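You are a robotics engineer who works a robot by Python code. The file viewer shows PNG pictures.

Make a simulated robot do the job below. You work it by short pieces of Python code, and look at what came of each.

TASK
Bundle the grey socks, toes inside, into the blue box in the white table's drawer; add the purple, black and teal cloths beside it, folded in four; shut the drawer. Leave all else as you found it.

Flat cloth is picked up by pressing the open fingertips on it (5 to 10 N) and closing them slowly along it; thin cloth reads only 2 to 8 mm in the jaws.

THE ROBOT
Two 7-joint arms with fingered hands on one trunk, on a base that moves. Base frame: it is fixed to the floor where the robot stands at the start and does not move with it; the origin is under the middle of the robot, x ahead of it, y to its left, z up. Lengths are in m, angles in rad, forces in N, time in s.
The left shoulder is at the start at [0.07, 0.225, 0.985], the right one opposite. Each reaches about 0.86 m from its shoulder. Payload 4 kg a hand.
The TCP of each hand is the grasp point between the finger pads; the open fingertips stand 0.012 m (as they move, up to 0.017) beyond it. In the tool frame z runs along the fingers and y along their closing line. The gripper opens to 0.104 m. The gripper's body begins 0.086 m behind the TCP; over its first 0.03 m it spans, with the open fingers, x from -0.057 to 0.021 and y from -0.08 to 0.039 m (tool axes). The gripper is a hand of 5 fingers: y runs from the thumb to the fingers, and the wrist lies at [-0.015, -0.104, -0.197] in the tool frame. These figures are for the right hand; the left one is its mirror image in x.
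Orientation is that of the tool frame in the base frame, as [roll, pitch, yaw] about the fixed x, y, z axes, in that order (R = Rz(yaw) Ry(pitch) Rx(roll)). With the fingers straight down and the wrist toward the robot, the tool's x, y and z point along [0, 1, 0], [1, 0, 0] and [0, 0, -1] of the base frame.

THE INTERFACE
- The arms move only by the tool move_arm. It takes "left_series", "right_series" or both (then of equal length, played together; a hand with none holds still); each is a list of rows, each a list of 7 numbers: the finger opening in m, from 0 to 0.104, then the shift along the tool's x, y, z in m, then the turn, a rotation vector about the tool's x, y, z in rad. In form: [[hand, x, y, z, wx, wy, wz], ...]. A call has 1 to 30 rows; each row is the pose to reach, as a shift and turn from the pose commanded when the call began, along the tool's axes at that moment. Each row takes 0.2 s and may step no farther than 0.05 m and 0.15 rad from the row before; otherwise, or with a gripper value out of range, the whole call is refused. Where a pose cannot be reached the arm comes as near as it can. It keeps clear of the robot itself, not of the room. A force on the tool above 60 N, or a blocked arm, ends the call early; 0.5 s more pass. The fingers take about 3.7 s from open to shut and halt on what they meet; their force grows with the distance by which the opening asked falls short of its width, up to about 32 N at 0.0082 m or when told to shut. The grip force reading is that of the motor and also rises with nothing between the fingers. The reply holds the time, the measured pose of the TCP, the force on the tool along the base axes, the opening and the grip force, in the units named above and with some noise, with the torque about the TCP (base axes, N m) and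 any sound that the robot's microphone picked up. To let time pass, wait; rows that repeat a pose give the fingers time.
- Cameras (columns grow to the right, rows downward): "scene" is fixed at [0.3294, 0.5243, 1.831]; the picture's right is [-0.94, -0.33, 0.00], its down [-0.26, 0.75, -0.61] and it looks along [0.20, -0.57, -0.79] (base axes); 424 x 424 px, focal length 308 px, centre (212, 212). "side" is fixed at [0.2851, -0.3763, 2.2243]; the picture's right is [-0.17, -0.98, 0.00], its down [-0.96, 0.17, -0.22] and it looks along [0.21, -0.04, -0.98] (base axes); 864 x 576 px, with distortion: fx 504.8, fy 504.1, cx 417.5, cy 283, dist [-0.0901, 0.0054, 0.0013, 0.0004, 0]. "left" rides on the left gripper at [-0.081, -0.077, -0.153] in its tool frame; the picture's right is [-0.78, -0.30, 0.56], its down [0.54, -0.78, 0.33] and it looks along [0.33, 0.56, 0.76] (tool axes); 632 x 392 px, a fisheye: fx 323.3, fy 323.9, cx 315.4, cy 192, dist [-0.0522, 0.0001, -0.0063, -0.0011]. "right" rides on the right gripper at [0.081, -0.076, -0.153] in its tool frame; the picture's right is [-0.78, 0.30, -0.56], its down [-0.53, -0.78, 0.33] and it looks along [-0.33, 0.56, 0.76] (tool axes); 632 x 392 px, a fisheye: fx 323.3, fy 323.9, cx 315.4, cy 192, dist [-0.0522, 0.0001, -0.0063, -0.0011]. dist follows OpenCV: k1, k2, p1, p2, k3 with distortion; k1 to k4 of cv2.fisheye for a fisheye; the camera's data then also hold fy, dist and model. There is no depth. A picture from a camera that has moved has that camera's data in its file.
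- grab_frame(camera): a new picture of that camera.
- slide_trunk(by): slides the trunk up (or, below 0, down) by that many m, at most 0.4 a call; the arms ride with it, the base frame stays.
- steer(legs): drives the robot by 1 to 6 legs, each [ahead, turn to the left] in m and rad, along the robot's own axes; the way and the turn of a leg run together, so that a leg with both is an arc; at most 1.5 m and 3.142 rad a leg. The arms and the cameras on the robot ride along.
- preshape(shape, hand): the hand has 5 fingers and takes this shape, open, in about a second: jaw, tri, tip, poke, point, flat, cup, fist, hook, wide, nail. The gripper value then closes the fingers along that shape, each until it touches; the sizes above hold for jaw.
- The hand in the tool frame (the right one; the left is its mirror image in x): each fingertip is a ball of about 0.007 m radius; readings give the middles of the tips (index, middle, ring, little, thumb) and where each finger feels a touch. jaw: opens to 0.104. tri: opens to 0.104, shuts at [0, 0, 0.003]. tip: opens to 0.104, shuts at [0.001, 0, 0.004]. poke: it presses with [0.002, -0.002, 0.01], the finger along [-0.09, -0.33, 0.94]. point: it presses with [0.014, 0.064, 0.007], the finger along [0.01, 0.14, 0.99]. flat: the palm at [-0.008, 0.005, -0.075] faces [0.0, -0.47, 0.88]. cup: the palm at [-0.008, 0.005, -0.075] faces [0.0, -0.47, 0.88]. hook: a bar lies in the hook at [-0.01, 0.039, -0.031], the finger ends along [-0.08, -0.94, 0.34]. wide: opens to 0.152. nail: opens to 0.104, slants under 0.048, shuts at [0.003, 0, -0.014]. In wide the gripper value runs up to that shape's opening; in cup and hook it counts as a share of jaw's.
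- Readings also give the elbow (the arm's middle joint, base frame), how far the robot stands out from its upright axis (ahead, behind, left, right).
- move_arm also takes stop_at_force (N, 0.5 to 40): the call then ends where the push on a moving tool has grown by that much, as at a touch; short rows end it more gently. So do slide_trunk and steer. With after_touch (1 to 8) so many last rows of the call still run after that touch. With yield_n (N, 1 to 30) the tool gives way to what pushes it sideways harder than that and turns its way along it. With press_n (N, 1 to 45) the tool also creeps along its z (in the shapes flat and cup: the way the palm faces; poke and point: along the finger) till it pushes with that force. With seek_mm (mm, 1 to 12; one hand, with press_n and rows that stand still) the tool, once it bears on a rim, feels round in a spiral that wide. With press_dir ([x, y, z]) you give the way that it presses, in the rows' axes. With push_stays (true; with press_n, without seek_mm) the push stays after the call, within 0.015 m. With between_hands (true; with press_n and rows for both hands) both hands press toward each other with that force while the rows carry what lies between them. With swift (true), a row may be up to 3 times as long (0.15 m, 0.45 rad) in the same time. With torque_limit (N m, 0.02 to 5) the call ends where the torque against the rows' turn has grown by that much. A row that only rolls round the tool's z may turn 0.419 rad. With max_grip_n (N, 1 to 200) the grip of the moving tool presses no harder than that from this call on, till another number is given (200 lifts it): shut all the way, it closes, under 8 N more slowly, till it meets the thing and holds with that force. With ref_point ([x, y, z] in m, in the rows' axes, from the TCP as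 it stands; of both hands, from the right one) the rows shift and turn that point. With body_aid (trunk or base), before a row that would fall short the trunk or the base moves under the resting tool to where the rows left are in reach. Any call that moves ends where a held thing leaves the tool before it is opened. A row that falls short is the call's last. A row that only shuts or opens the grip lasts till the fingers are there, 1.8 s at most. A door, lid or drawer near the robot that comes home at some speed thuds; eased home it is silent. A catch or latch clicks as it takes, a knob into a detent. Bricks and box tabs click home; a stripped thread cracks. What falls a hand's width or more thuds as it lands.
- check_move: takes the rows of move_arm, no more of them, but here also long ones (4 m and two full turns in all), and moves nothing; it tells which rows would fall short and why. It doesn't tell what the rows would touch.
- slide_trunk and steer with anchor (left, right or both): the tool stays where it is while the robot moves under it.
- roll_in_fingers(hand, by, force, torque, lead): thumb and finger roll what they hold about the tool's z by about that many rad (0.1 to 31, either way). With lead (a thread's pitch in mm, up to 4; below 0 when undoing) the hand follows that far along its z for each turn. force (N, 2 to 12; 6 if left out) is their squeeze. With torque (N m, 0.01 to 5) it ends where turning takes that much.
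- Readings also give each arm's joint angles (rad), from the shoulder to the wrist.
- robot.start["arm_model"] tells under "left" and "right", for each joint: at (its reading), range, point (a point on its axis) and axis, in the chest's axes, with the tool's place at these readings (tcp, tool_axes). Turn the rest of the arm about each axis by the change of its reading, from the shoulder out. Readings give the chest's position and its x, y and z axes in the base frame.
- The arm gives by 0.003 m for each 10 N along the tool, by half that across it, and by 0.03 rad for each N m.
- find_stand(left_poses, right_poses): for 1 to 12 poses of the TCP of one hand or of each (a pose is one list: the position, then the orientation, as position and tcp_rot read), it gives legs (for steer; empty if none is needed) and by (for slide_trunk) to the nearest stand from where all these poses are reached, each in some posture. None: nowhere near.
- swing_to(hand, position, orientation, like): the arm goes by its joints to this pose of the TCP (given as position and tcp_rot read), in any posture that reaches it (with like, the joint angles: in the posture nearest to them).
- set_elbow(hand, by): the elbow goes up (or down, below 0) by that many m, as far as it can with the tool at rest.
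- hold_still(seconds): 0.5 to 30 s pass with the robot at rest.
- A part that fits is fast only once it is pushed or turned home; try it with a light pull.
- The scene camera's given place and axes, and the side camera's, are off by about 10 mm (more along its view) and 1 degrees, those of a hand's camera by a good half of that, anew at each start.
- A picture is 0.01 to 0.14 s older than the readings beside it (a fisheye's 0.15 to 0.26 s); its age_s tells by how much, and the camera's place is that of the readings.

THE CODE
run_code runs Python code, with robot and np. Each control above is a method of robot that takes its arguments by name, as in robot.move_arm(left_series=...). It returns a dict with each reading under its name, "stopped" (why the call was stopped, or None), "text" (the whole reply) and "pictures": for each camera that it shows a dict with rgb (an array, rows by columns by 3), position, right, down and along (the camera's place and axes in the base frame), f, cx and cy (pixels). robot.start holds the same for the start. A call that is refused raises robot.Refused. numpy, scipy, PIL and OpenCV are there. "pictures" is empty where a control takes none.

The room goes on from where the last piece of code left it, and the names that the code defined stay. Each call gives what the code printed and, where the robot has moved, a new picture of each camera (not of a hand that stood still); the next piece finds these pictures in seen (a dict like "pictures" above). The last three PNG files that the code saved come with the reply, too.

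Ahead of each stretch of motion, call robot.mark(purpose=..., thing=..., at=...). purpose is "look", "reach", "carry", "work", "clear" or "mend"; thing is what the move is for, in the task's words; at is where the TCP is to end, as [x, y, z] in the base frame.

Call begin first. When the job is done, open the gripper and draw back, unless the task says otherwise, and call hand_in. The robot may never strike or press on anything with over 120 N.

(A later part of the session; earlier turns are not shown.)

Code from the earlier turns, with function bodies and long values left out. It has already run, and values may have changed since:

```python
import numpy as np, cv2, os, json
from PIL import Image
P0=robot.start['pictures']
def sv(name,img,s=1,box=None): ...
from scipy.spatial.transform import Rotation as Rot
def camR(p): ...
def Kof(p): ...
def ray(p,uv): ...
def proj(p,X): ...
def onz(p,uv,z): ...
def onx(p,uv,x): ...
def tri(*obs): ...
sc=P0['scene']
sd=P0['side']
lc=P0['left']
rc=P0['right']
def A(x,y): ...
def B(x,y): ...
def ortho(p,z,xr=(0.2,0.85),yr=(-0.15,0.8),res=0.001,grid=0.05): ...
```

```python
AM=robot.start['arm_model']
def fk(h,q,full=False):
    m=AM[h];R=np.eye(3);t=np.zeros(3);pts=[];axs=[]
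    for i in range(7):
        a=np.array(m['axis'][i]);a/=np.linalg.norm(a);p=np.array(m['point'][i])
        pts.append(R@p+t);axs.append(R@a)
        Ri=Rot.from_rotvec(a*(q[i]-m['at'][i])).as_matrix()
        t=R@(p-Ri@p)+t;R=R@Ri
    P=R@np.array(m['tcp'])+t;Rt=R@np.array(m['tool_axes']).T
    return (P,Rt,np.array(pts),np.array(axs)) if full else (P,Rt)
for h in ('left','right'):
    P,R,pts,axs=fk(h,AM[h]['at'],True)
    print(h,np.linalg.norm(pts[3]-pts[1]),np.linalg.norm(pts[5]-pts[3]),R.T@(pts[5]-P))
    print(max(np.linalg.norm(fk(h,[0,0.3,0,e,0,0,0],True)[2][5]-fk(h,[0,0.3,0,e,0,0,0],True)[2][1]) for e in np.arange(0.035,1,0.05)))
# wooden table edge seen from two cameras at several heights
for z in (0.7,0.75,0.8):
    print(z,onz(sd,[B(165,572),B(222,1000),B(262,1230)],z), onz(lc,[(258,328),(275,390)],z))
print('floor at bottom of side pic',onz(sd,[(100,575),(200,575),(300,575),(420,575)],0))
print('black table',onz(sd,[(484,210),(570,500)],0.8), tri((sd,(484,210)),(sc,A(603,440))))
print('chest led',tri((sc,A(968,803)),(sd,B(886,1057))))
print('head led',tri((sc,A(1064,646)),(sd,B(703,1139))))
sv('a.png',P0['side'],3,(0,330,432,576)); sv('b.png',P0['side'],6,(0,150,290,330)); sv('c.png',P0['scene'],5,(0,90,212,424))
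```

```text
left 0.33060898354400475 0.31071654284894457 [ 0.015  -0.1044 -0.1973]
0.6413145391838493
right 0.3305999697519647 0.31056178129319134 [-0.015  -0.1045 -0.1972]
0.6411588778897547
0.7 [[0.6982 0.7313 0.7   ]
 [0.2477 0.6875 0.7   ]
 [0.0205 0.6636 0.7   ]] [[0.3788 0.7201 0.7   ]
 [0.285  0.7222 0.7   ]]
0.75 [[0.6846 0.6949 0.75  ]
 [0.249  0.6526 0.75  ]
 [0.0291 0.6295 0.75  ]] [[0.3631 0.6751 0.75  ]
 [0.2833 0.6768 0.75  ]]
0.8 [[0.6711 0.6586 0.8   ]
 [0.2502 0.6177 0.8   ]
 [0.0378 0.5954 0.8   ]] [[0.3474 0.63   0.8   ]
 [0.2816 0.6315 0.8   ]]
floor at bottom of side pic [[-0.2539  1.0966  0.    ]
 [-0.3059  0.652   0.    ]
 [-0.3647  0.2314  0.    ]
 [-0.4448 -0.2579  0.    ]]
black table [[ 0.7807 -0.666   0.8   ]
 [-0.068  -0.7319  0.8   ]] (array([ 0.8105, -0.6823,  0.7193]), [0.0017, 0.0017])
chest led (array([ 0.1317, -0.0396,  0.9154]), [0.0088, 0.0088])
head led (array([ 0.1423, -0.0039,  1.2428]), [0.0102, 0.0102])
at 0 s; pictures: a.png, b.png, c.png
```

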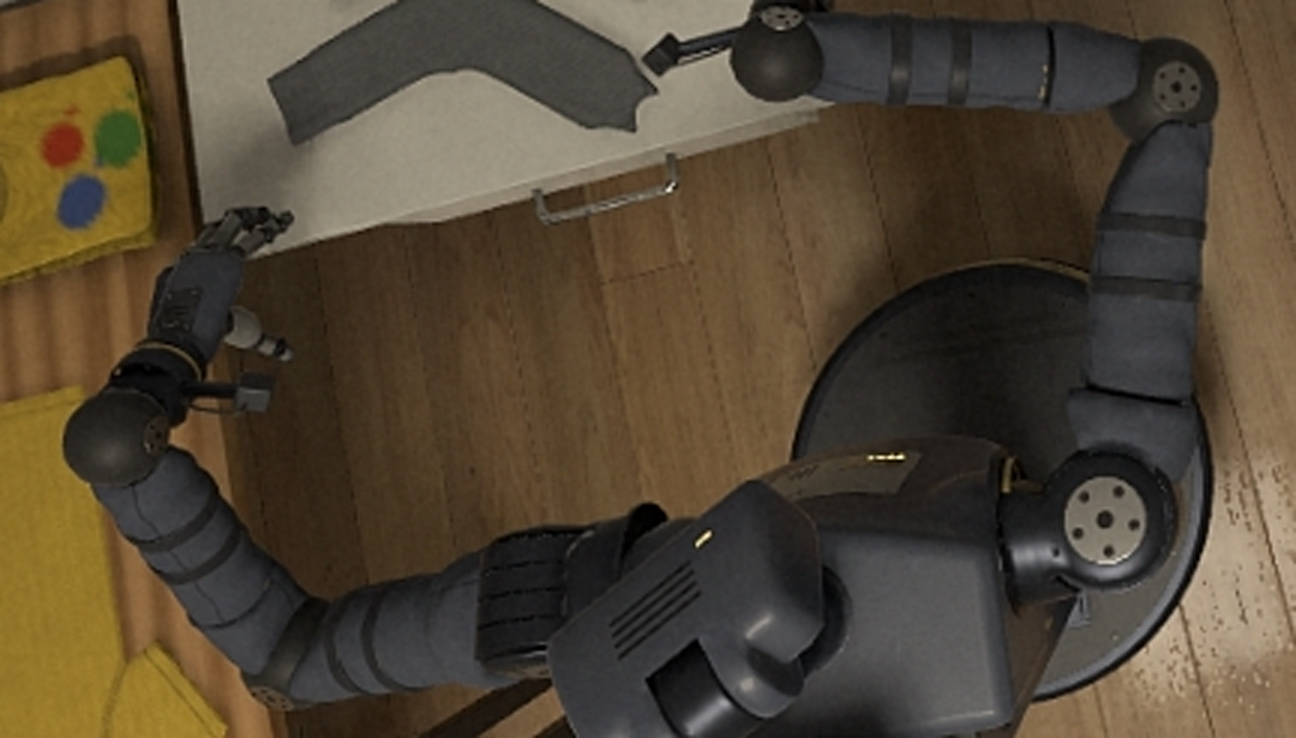

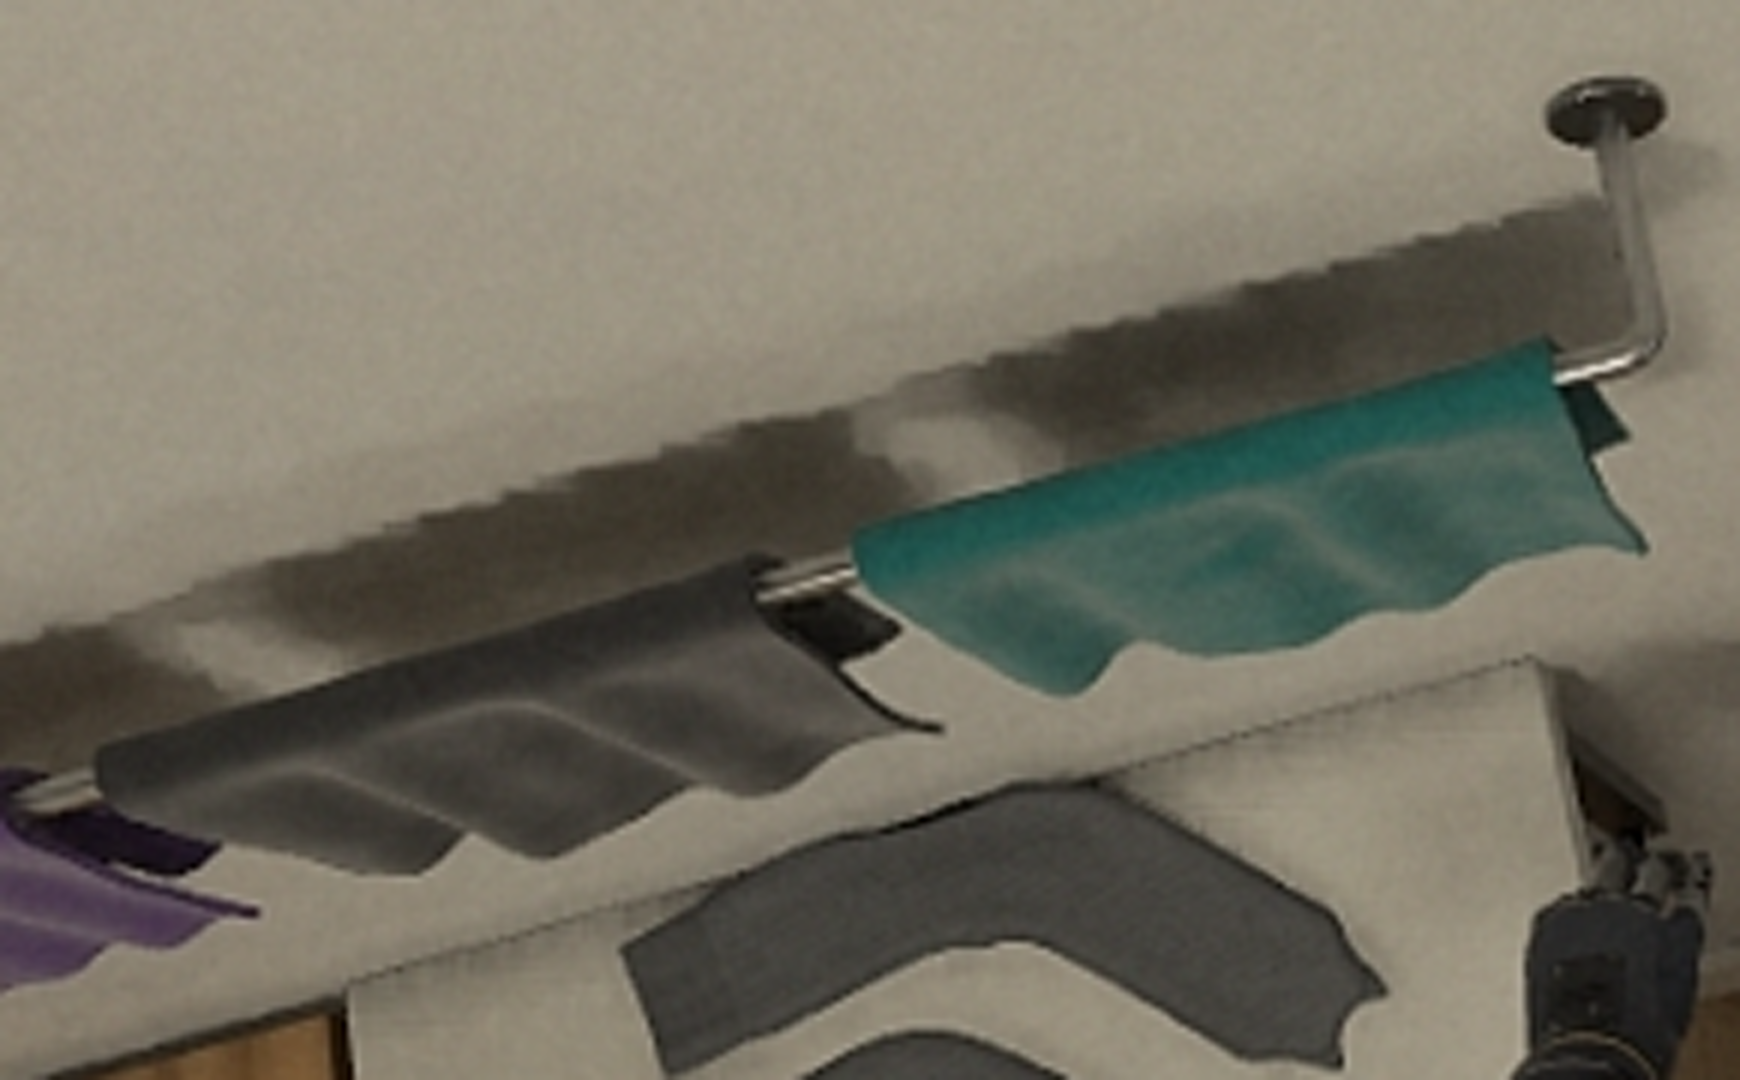

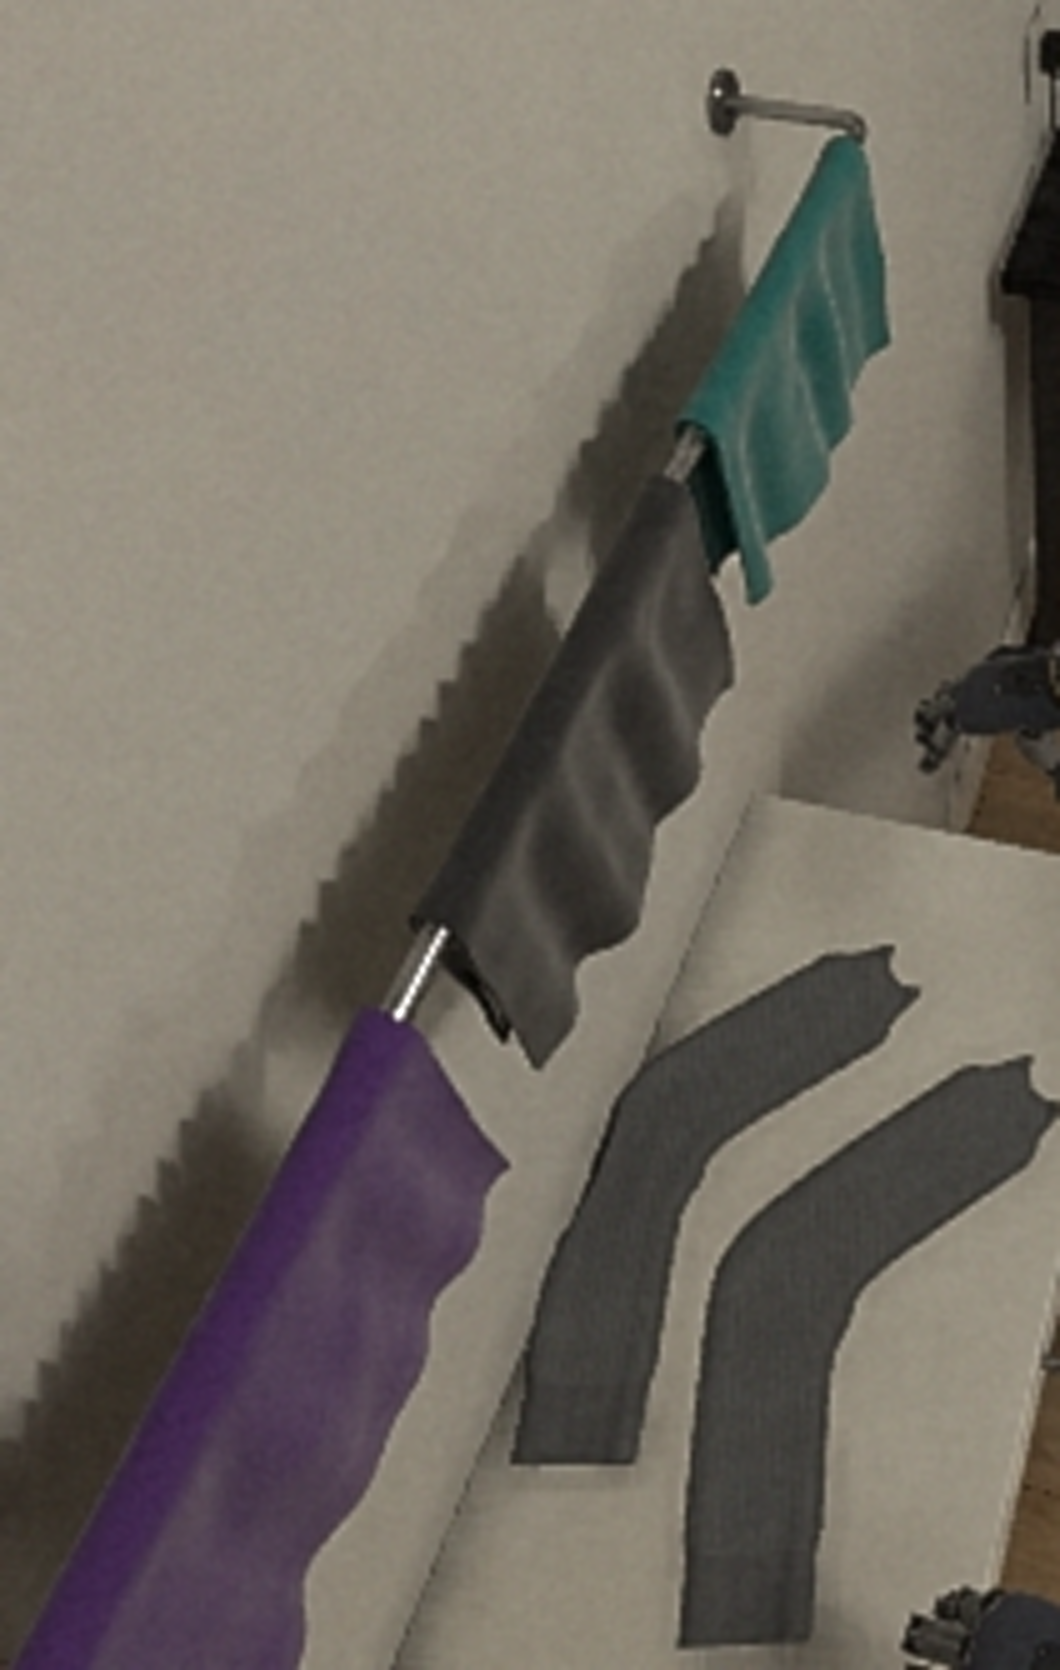

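```python
YAW=0.094; O=np.array([0.445,0.0,0.0]); RT=Rot.from_euler('z',YAW).as_matrix()
def W(u,v=None,z=None):
    p=np.array(u,float) if v is None else np.array([u,v,z],float)
    return p@RT.T+O
def T(p): return (np.array(p,float)-O)@RT
R0=np.array([[0,1,0],[1,0,0],[0,0,-1.]]).T
def ori(yaw=0,pitch=0,roll=0,spin=0):
    # degrees, table frame: pitch lifts the fingers from straight down toward ahead; yaw about vertical; roll tilts sideways (about ahead axis); spin about tool z
    return RT@Rot.from_euler('z',yaw,degrees=True).as_matrix()@Rot.from_euler('x',roll,degrees=True).as_matrix()@Rot.from_euler('y',-pitch,degrees=True).as_matrix()@R0@Rot.from_euler('z',spin,degrees=True).as_matrix()
S=dict(robot.start); GR={'left':0.104,'right':0.104}
def upd(r):
    for k,v in r.items():
        if k!='pictures': S[k]=v
    return r
def pose(h): return np.array(S[h+'_position'],float),Rot.from_euler('xyz',S[h+'_tcp_rot']).as_matrix()
def rep(r=None):
    if r is not None and r.get('stopped'): print('STOPPED:',r['stopped'])
    for h in ('left','right'):
        p,R=pose(h)
        print(h,'T',T(p),'z',np.round(RT.T@R[:,2],2),'y',np.round(RT.T@R[:,1],2),'w',S[h+'_gripper_width'],'gf',S[h+'_finger_force'],'F',np.round(np.array(S[h+'_wrist_force'])@RT,1),'elb',np.round(T(S[h+'_elbow']),2),'q',np.round(S[h+'_joint angles'],2))
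    b=S['robot x, y, heading']; print('base T',T([b[0],b[1],0])[:2],'hd',round(b[2]-YAW,3),'chest z',S['chest position'][2],'t',S['t'])
    if r is not None:
        for l in r['text'].split('\n'):
            k=l.split(':')[0]
            if k not in r or 'sound' in k or 'touch' in k or 'note' in k: print('  |',l)
from scipy.interpolate import PchipInterpolator
from scipy.spatial.transform import RotationSpline, Slerp
def mkpath(wps,speed=0.035,wspeed=0.13,n=None,ease=True):
    # wps: {hand:[(pT or None,R or None,g or None),...]}; the same count for both hands; returns absolute poses per row
    K={}
    for h,w in wps.items():
        p,R=pose(h);L=[(p,R,GR[h])]
        for a in w:
            a=list(a)+[None]*(3-len(a))
            L.append((L[-1][0] if a[0] is None else W(a[0]),L[-1][1] if a[1] is None else a[1],L[-1][2] if a[2] is None else a[2]))
        K[h]=L
    m=len(next(iter(K.values())))
    dt=[]
    for i in range(1,m):
        dt.append(max(max(np.linalg.norm(L[i][0]-L[i-1][0])/speed,Rot.from_matrix(L[i-1][1].T@L[i][1]).magnitude()/wspeed,0.5) for L in K.values()))
    tk=np.r_[0,np.cumsum(dt)]
    N=n or max(1,int(np.ceil(tk[-1]+(1.5 if ease else 0))))
    while True:
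        if ease and N>=4:
            w=np.ones(N);w[0]=0.5;w[-1]=0.35;w[-2]=0.75
        else: w=np.ones(N)
        ts=np.minimum(np.cumsum(w)/w.sum()*tk[-1],tk[-1])
        out={};ok=True
        for h,L in K.items():
            P=PchipInterpolator(tk,np.array([l[0] for l in L]))(ts)
            Rs=Slerp(tk,Rot.from_matrix([l[1] for l in L]))(ts).as_matrix()
            G=np.interp(ts,tk,[l[2] for l in L])
            out[h]=list(zip(P,Rs,G))
            PP=np.vstack([L[0][0],P]);RR=Rot.from_matrix(np.concatenate([[L[0][1]],Rs]))
            if np.linalg.norm(np.diff(PP,axis=0),axis=1).max()>0.048 or (RR[:-1].inv()*RR[1:]).magnitude().max()>0.14: ok=False
        if ok: return out
        N+=1
def rows_of(h,seq,base=None):
    p,R=base or pose(h)
    return [[float(np.clip(g,0,0.152))]+list(map(float,R.T@(P-p)))+list(map(float,Rot.from_matrix(R.T@Q).as_rotvec())) for P,Q,g in seq]
def chk(wps,**k):
    out=mkpath(wps,**k);N=len(next(iter(out.values())))
    idx=list(range(N)) if N<=30 else list(np.round(np.linspace(0,N-1,30)).astype(int))
    r=robot.check_move(**{h+'_series':rows_of(h,[s[i] for i in idx]) for h,s in out.items()})
    print(N,'rows;',r['text'] if isinstance(r,dict) else r)
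def go(wps,speed=0.035,wspeed=0.13,n=None,ease=True,hold=0,quiet=False,**kw):
    out=mkpath(wps,speed,wspeed,n,ease)
    for h in out: out[h]+= [out[h][-1]]*hold
    N=len(next(iter(out.values())));base={h:pose(h) for h in out}
    nc=int(np.ceil(N/30));edges=np.round(np.linspace(0,N,nc+1)).astype(int)
    for a,b in zip(edges[:-1],edges[1:]):
        r=upd(robot.move_arm(**{h+'_series':rows_of(h,s[a:b],base[h]) for h,s in out.items()},**kw))
        for h,s in out.items(): GR[h]=s[b-1][2];base[h]=s[b-1][:2]
        if r.get('stopped'): break
    if not quiet: rep(r)
    return r
def mark(purpose,thing,at): robot.mark(purpose=purpose,thing=thing,at=[round(float(x),3) for x in W(at)])
c=W(-0.68,0.28,0);print(c)
ims=[]
for p in (sc,sd):
    im=np.ascontiguousarray(p['rgb']).copy()
    for cc in (c,np.zeros(3)):
        a=np.linspace(0,6.283,60);uv=proj(p,cc+np.c_[0.28*np.cos(a),0.28*np.sin(a),0*a+0.15])
        cv2.polylines(im,[uv.astype(np.int32)],True,(255,0,0),1)
    ims.append(im)
sv('a.png',ims[0],2);sv('b.png',ims[1],1.3)
print(T([0.3789,0.3144,0.7303]),T([0.3915,0.1847,0.7271]),T([0.6886,-0.1607,1.2928]),T([0.7463,0.0274,0.808]))
```

```text
[-0.2583  0.2149  0.    ]
[-0.0363  0.3192  0.7303] [-0.0359  0.1889  0.7271] [ 0.2274 -0.1829  1.2928] [ 0.3025 -0.001   0.808 ]
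at 0 s; pictures: a.png, b.png
```

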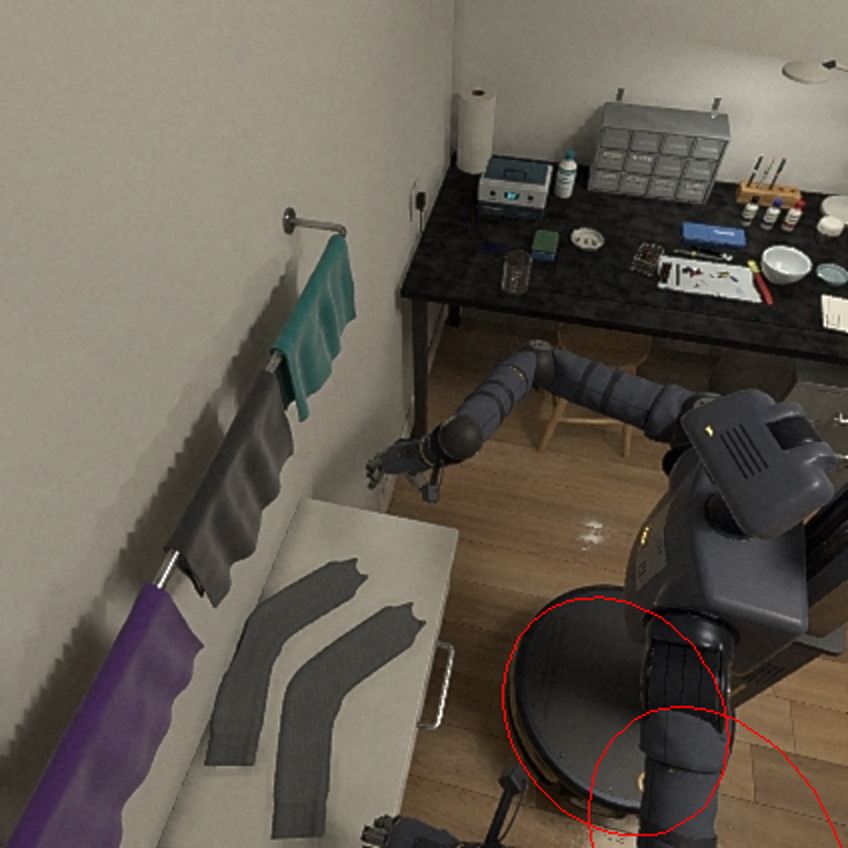

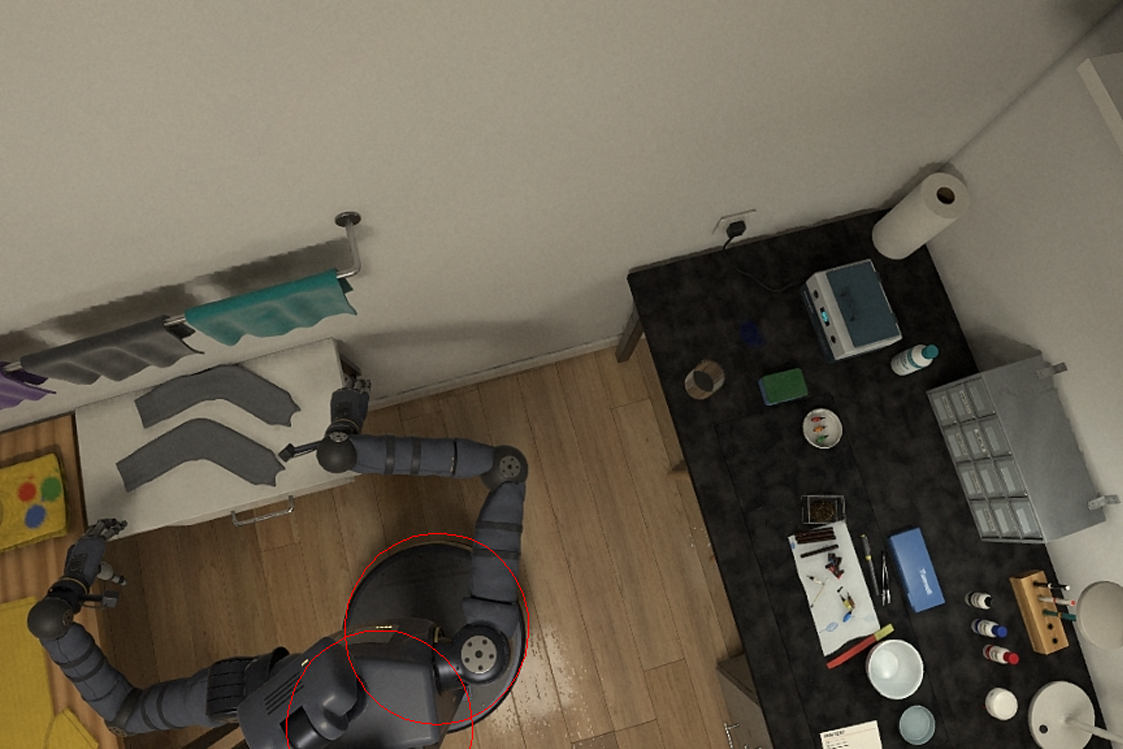

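```python
mark('reach','drawer handle',(-0.12,0.254,0.80))
r=upd(robot.slide_trunk(by=0.15));rep(r)
wp={'left':[(T([0.44,0.26,0.99]),ori(yaw=-15))],'right':[(T([0.49,-0.06,0.93]),ori(yaw=-5.4,pitch=35),0.05)]}
chk(wp)
r=go(wp)
```

```text
left T [-0.0471  0.5071  1.0304] z [-0. -0. -1.] y [ 1.   -0.09 -0.  ] w 0.1036 gf 0.1 F [ 0.2  0.9 -0.2] elb [-0.36  0.56  1.  ] q [-0.36  1.09  1.11  2.11  1.38 -1.74  0.1 ]
right T [ 0.1168 -0.0225  1.0032] z [-0.  0. -1.] y [ 1.   -0.09 -0.  ] w 0.1036 gf 0.1 F [-0.1 -0.3 -0.1] elb [-0.09 -0.31  1.1 ] q [ 1.46  0.33 -1.23  1.75 -2.27  1.72 -1.9 ]
base T [-0.4424  0.0429] hd -0.093 chest z 1.1351 t 2.5
9 rows; every row is in reach
left fingertips at the last pose, as now bent (base frame): [[0.496, 0.244, 0.988], [0.499, 0.26, 0.987], [0.503, 0.277, 0.991], [0.503, 0.292, 1.01], [0.381, 0.269, 0.989]]
right fingertips at the last pose, as now bent (base frame): [[0.539, -0.055, 0.962], [0.54, -0.072, 0.961], [0.538, -0.089, 0.965], [0.525, -0.104, 0.979], [0.443, -0.061, 0.895]]
left T [0.019  0.2589 0.9907] z [-0.  0. -1.] y [ 0.97 -0.25 -0.  ] w 0.1036 gf 0.1 F [-0.1 -1.4  1.1] elb [-0.25  0.56  1.24] q [-0.51  1.93  0.61  2.36  1.3  -0.98  1.  ]
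right T [ 0.0384 -0.0643  0.9307] z [ 0.57 -0.05 -0.82] y [ 0.82 -0.08  0.57] w 0.0488 gf 0.0 F [-0.2  0.1  1.1] elb [-0.1  -0.31  1.21] q [ 1.86  0.32 -2.25  2.35 -2.85  1.72 -0.86]
base T [-0.4424  0.0429] hd -0.093 chest z 1.1339 t 4.8
at 5 s; pictures: scene, right, left, side
```

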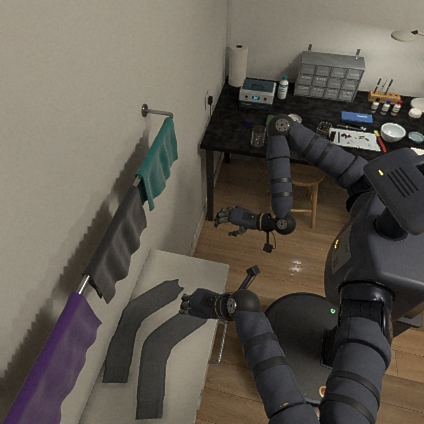

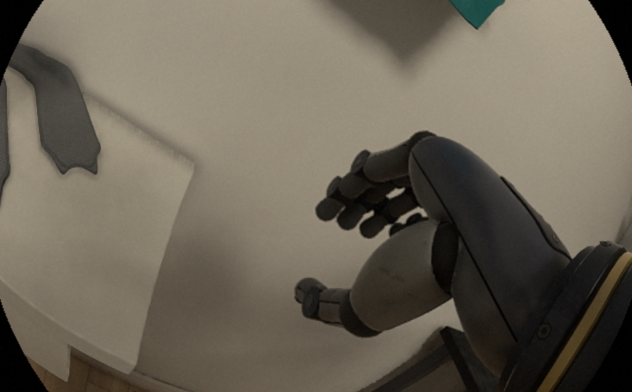

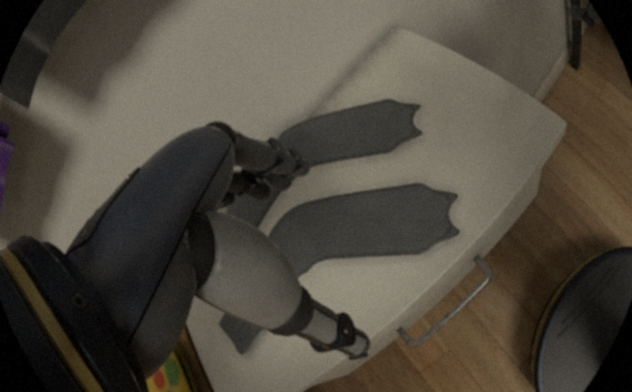

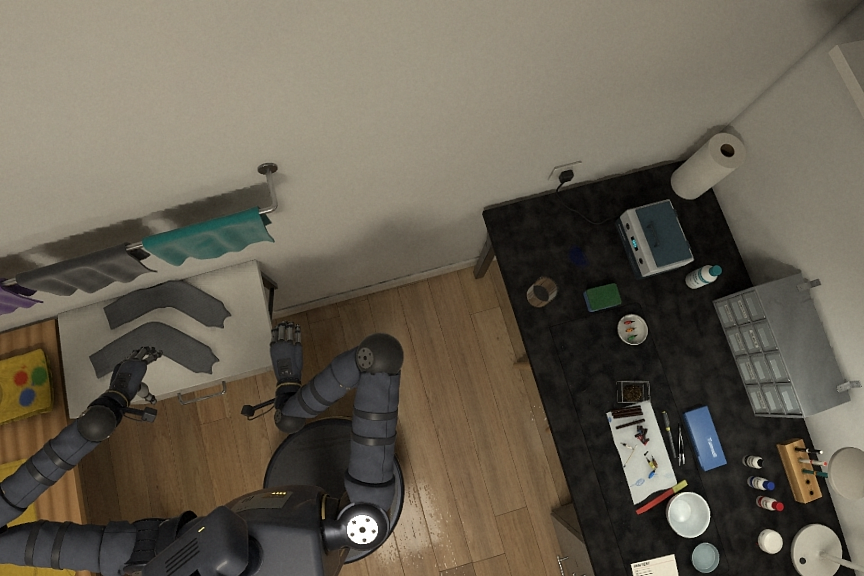

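```python
H1=dict(seen)
ql=np.array(S['left_joint angles'])
P,R=fk('left',ql);print(P,R)
import itertools
M=np.diag([1,-1,1.])
for sg in itertools.product([1,-1],repeat=3):
    q=ql*np.array([1,1,sg[0],1,sg[1],1,sg[2]])
    for s6 in (1,-1):
        q2=q.copy();q2[5]*=s6
        P2,R2=fk('right',q2)
        if np.linalg.norm(M@P2-P)<0.01: print(sg,s6,P2,R2)
from scipy.optimize import least_squares
LIM=np.array(AM['left']['range'])
def ik(h,P,R,q0,elb=None):
    def f(q):
        p,r,pts,_=fk(h,q,True)
        e=np.r_[(p-P)*10,Rot.from_matrix(r.T@R).as_rotvec(),0.002*(q-q0)]
        if elb is not None: e=np.r_[e,0.3*(pts[3][2]-elb)]
        return e
    s=least_squares(f,np.clip(q0,LIM[:,0]+1e-3,LIM[:,1]-1e-3),bounds=(LIM[:,0],LIM[:,1]))
    p,r,pts,_=fk(h,s.x,True)
    return s.x,np.linalg.norm(p-P),Rot.from_matrix(r.T@R).magnitude(),pts[3]
def sols(h,pT,R,base=(-0.45,0.28,0),cz=1.135,elbs=(-0.25,-0.12,0.0)):
    Rb=RT@Rot.from_euler('z',base[2]).as_matrix()
    P=Rb.T@(W(pT)-W(base[0],base[1],cz));Rr=Rb.T@R
    rng=np.random.default_rng(0)
    for e in elbs:
        found=[]
        for i in range(8):
            s=-1 if h=='right' else 1
            q0=np.array([0.7,0.6,s*0.8,1.6,rng.uniform(-2.5,2.5),rng.choice([-1,1]),rng.uniform(-2.5,2.5)])
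            q,ep,er,el=ik(h,P,Rr,q0,e)
            if ep<0.002 and er<0.02 and abs(el[2]-e)<0.04 and not any(np.abs(q-f).max()<0.3 for f in found):
                found.append(q);print('  elb',np.round(el,2),np.round(q,2))
for name,pT,R,b in [('handle',(-0.036,0.254,0.728),ori(pitch=55),(-0.68,0.28,0)),('handle out',(-0.26,0.254,0.728),ori(pitch=55),(-0.68,0.28,0)),('down',(0.12,0.16,0.82),ori(),(-0.45,0.28,0)),('down yaw 70',(0.12,0.16,0.82),ori(yaw=70),(-0.45,0.28,0)),('pitch45',(0.06,0.16,0.83),ori(pitch=45),(-0.45,0.28,0)),('pitch90',(0.06,0.16,1.1),ori(pitch=90),(-0.45,0.28,0)),('rail',(0.2,0.16,1.18),ori(pitch=125),(-0.45,0.28,0)),('drawer',(-0.1,0.2,0.72),ori(yaw=30),(-0.45,0.28,0))]:
    print(name);sols('right',pT,R,b)
```

```text
[ 0.4395  0.2589 -0.1425] [[ 0.1629  0.9866 -0.0007]
 [ 0.9866 -0.1629  0.0004]
 [ 0.0003 -0.0008 -1.    ]]
(1, 1, 1) 1 [ 0.4397 -0.2596 -0.1427] [[-0.1629  0.9866 -0.0008]
 [ 0.9866  0.1629 -0.0001]
 [ 0.0001 -0.0008 -1.    ]]
handle
  elb [ 0.28 -0.28 -0.25] [ 0.68  0.24 -1.46  1.21  2.11  1.13 -1.13]
  elb [ 0.28 -0.28 -0.25] [ 0.68  0.24 -1.46  1.21 -1.03 -1.13  2.01]
  elb [ 0.38 -0.21 -0.12] [ 1.24 -0.01 -2.51  1.21 -0.2  -1.51  2.55]
  elb [ 0.37 -0.22 -0.13] [ 1.21  0.03 -2.43  1.21  2.86  1.5  -0.65]
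handle out
  elb [ 0.26 -0.32 -0.25] [ 0.69  0.33 -2.01  1.75  2.16  1.84 -1.2 ]
  elb [ 0.26 -0.32 -0.25] [ 0.69  0.33 -2.02  1.75 -0.98 -1.84  1.95]
  elb [-0.08 -0.09 -0.26] [-0.6  -0.4  -0.23  1.75 -0.1   0.4  -0.36]
down
  elb [ 0.26 -0.33 -0.25] [ 0.6   0.35 -0.64  1.83  0.25 -1.58  0.68]
  elb [ 0.26 -0.34 -0.24] [ 0.63  0.38 -0.68  1.83 -2.86  1.57 -2.42]
  elb [ 0.32 -0.41 -0.12] [ 1.1   0.64 -1.34  1.83  0.6  -1.34  1.2 ]
  elb [ 0.35 -0.4  -0.  ] [ 1.6   0.61 -1.98  1.83  0.78 -1.07  1.55]
  elb [ 0.35 -0.4  -0.  ] [ 1.6   0.61 -1.98  1.83 -2.36  1.06 -1.59]
down yaw 70
  elb [ 0.28 -0.29 -0.25] [ 0.63  0.23 -0.27  1.51  0.89 -1.64 -0.79]
  elb [ 0.28 -0.29 -0.25] [ 0.63  0.23 -0.27  1.52 -2.24  1.64  2.35]
  elb [ 0.31 -0.42 -0.12] [ 1.07  0.69 -1.18  1.51  1.52 -1.04 -0.56]
  elb [ 0.31 -0.42 -0.12] [ 1.08  0.69 -1.19  1.51 -1.62  1.03  2.58]
  elb [ 0.34 -0.42 -0.  ] [ 1.6   0.68 -1.98  1.51  2.03 -0.62 -0.68]
  elb [ 0.34 -0.42 -0.  ] [ 1.6   0.68 -1.98  1.51 -1.1   0.62  2.46]
pitch45
  elb [ 0.17 -0.42 -0.25] [ 0.34  0.68 -1.09  2.14  2.36  1.2  -1.72]
  elb [ 0.17 -0.42 -0.25] [ 0.34  0.68 -1.1   2.14 -0.78 -1.2   1.42]
  elb [ 0.31 -0.42 -0.12] [ 1.13  0.69 -1.99  2.14 -0.55 -1.6   1.93]
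  elb [ 0.31 -0.42 -0.12] [ 1.13  0.69 -2.    2.14  2.59  1.61 -1.21]
  elb [ 0.39 -0.32 -0.01] [ 1.59  0.34 -2.57  2.14 -0.19 -1.81  2.46]
pitch90
  elb [ 0.2  -0.4  -0.25] [ 0.42  0.61 -0.89  2.32  1.82  1.05 -1.71]
  elb [ 0.2  -0.4  -0.25] [ 0.42  0.61 -0.89  2.32 -1.32 -1.05  1.43]
  elb [ 0.29 -0.44 -0.12] [ 1.07  0.78 -1.59  2.31 -1.16 -1.57  1.61]
  elb [ 0.29 -0.44 -0.12] [ 1.07  0.78 -1.59  2.32  1.98  1.57 -1.53]
  elb [ 0.34 -0.41 -0.  ] [ 1.61  0.65 -2.18  2.31 -0.95 -1.96  1.84]
rail
  elb [ 0.28 -0.27 -0.25] [ 0.66  0.15 -0.49  1.43  0.62  0.93 -0.58]
  elb [ 0.28 -0.27 -0.25] [ 0.65  0.15 -0.49  1.42 -2.53 -0.93  2.57]
  elb [ 0.34 -0.37 -0.12] [ 1.14  0.5  -1.39  1.42 -1.69 -1.46  2.23]
  elb [ 0.34 -0.37 -0.12] [ 1.14  0.5  -1.39  1.43  1.45  1.46 -0.91]
  elb [ 0.38 -0.34 -0.  ] [ 1.6   0.42 -2.12  1.42 -1.18 -1.9   2.29]
  elb [ 0.38 -0.35 -0.  ] [ 1.6   0.42 -2.12  1.43  1.96  1.9  -0.85]
drawer
  elb [ 0.14 -0.43 -0.25] [ 0.25  0.72 -1.04  2.28  0.16 -1.22  0.72]
  elb [ 0.29 -0.44 -0.12] [ 1.1   0.76 -1.98  2.28  0.14 -1.12  1.43]
  elb [ 0.38 -0.34 -0.01] [ 1.61  0.39 -2.57  2.28  0.06 -1.05  2.09]
at 5 s; pictures: none, as the robot has not moved
```

```python
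r=upd(robot.steer(legs=[[0,-0.695],[-0.335,0],[0,0.695+YAW]]));rep(r)
```

```text
left T [-0.2294  0.5263  0.9909] z [-0.  0. -1.] y [ 0.98 -0.18 -0.  ] w 0.1036 gf 0.1 F [-0.5  0.4 -0.3] elb [-0.52  0.8   1.24] q [-0.51  1.93  0.6   2.36  1.3  -0.98  1.  ]
right T [-0.1839  0.2053  0.9303] z [ 0.57 -0.01 -0.82] y [ 0.82 -0.02  0.57] w 0.0496 gf 0.1 F [-1.   0.4  1.1] elb [-0.3  -0.05  1.21] q [ 1.86  0.32 -2.25  2.34 -2.86  1.72 -0.86]
base T [-0.6721  0.2743] hd -0.017 chest z 1.1339 t 11.0
at 11 s; pictures: scene, right, left, side
```

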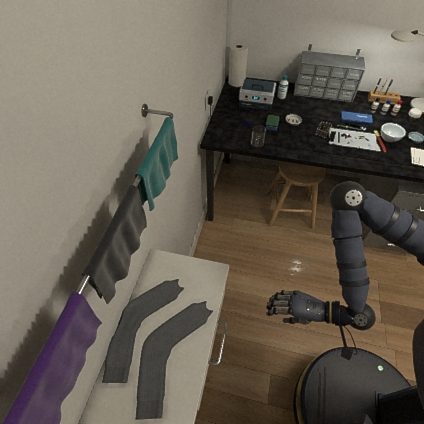

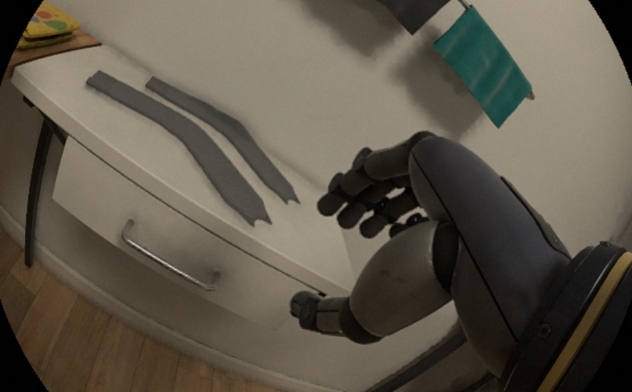

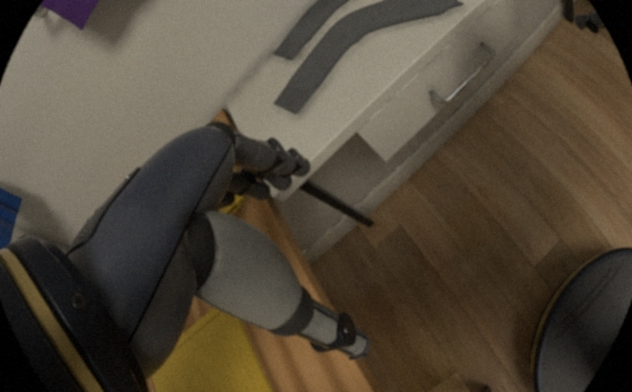

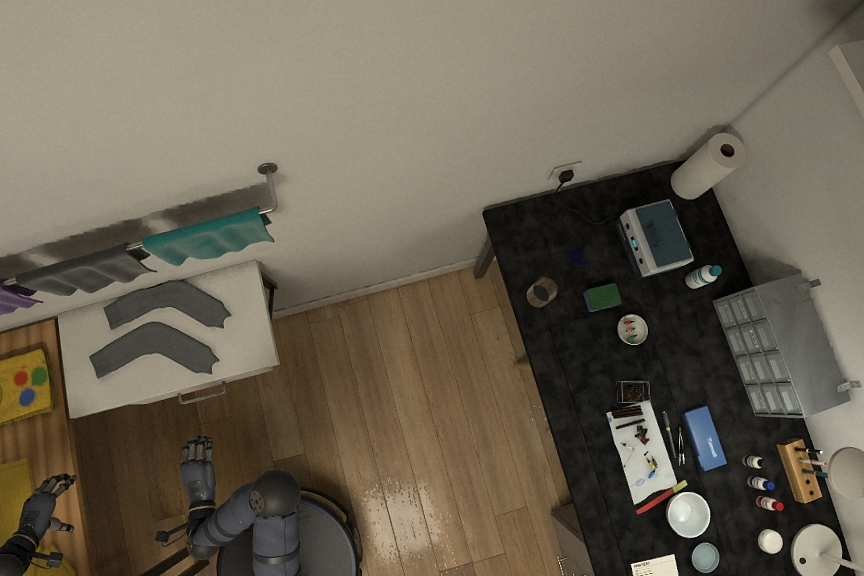

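```python
H2=dict(seen); S2=dict(S)
sv('a.png',H2['right'],4,(0,0,400,392)); sv('b.png',H2['left'],4,(200,0,600,260)); sv('c.png',H1['left'],4,(200,0,600,392))
```

```text
at 11 s; pictures: a.png, b.png, c.png
```

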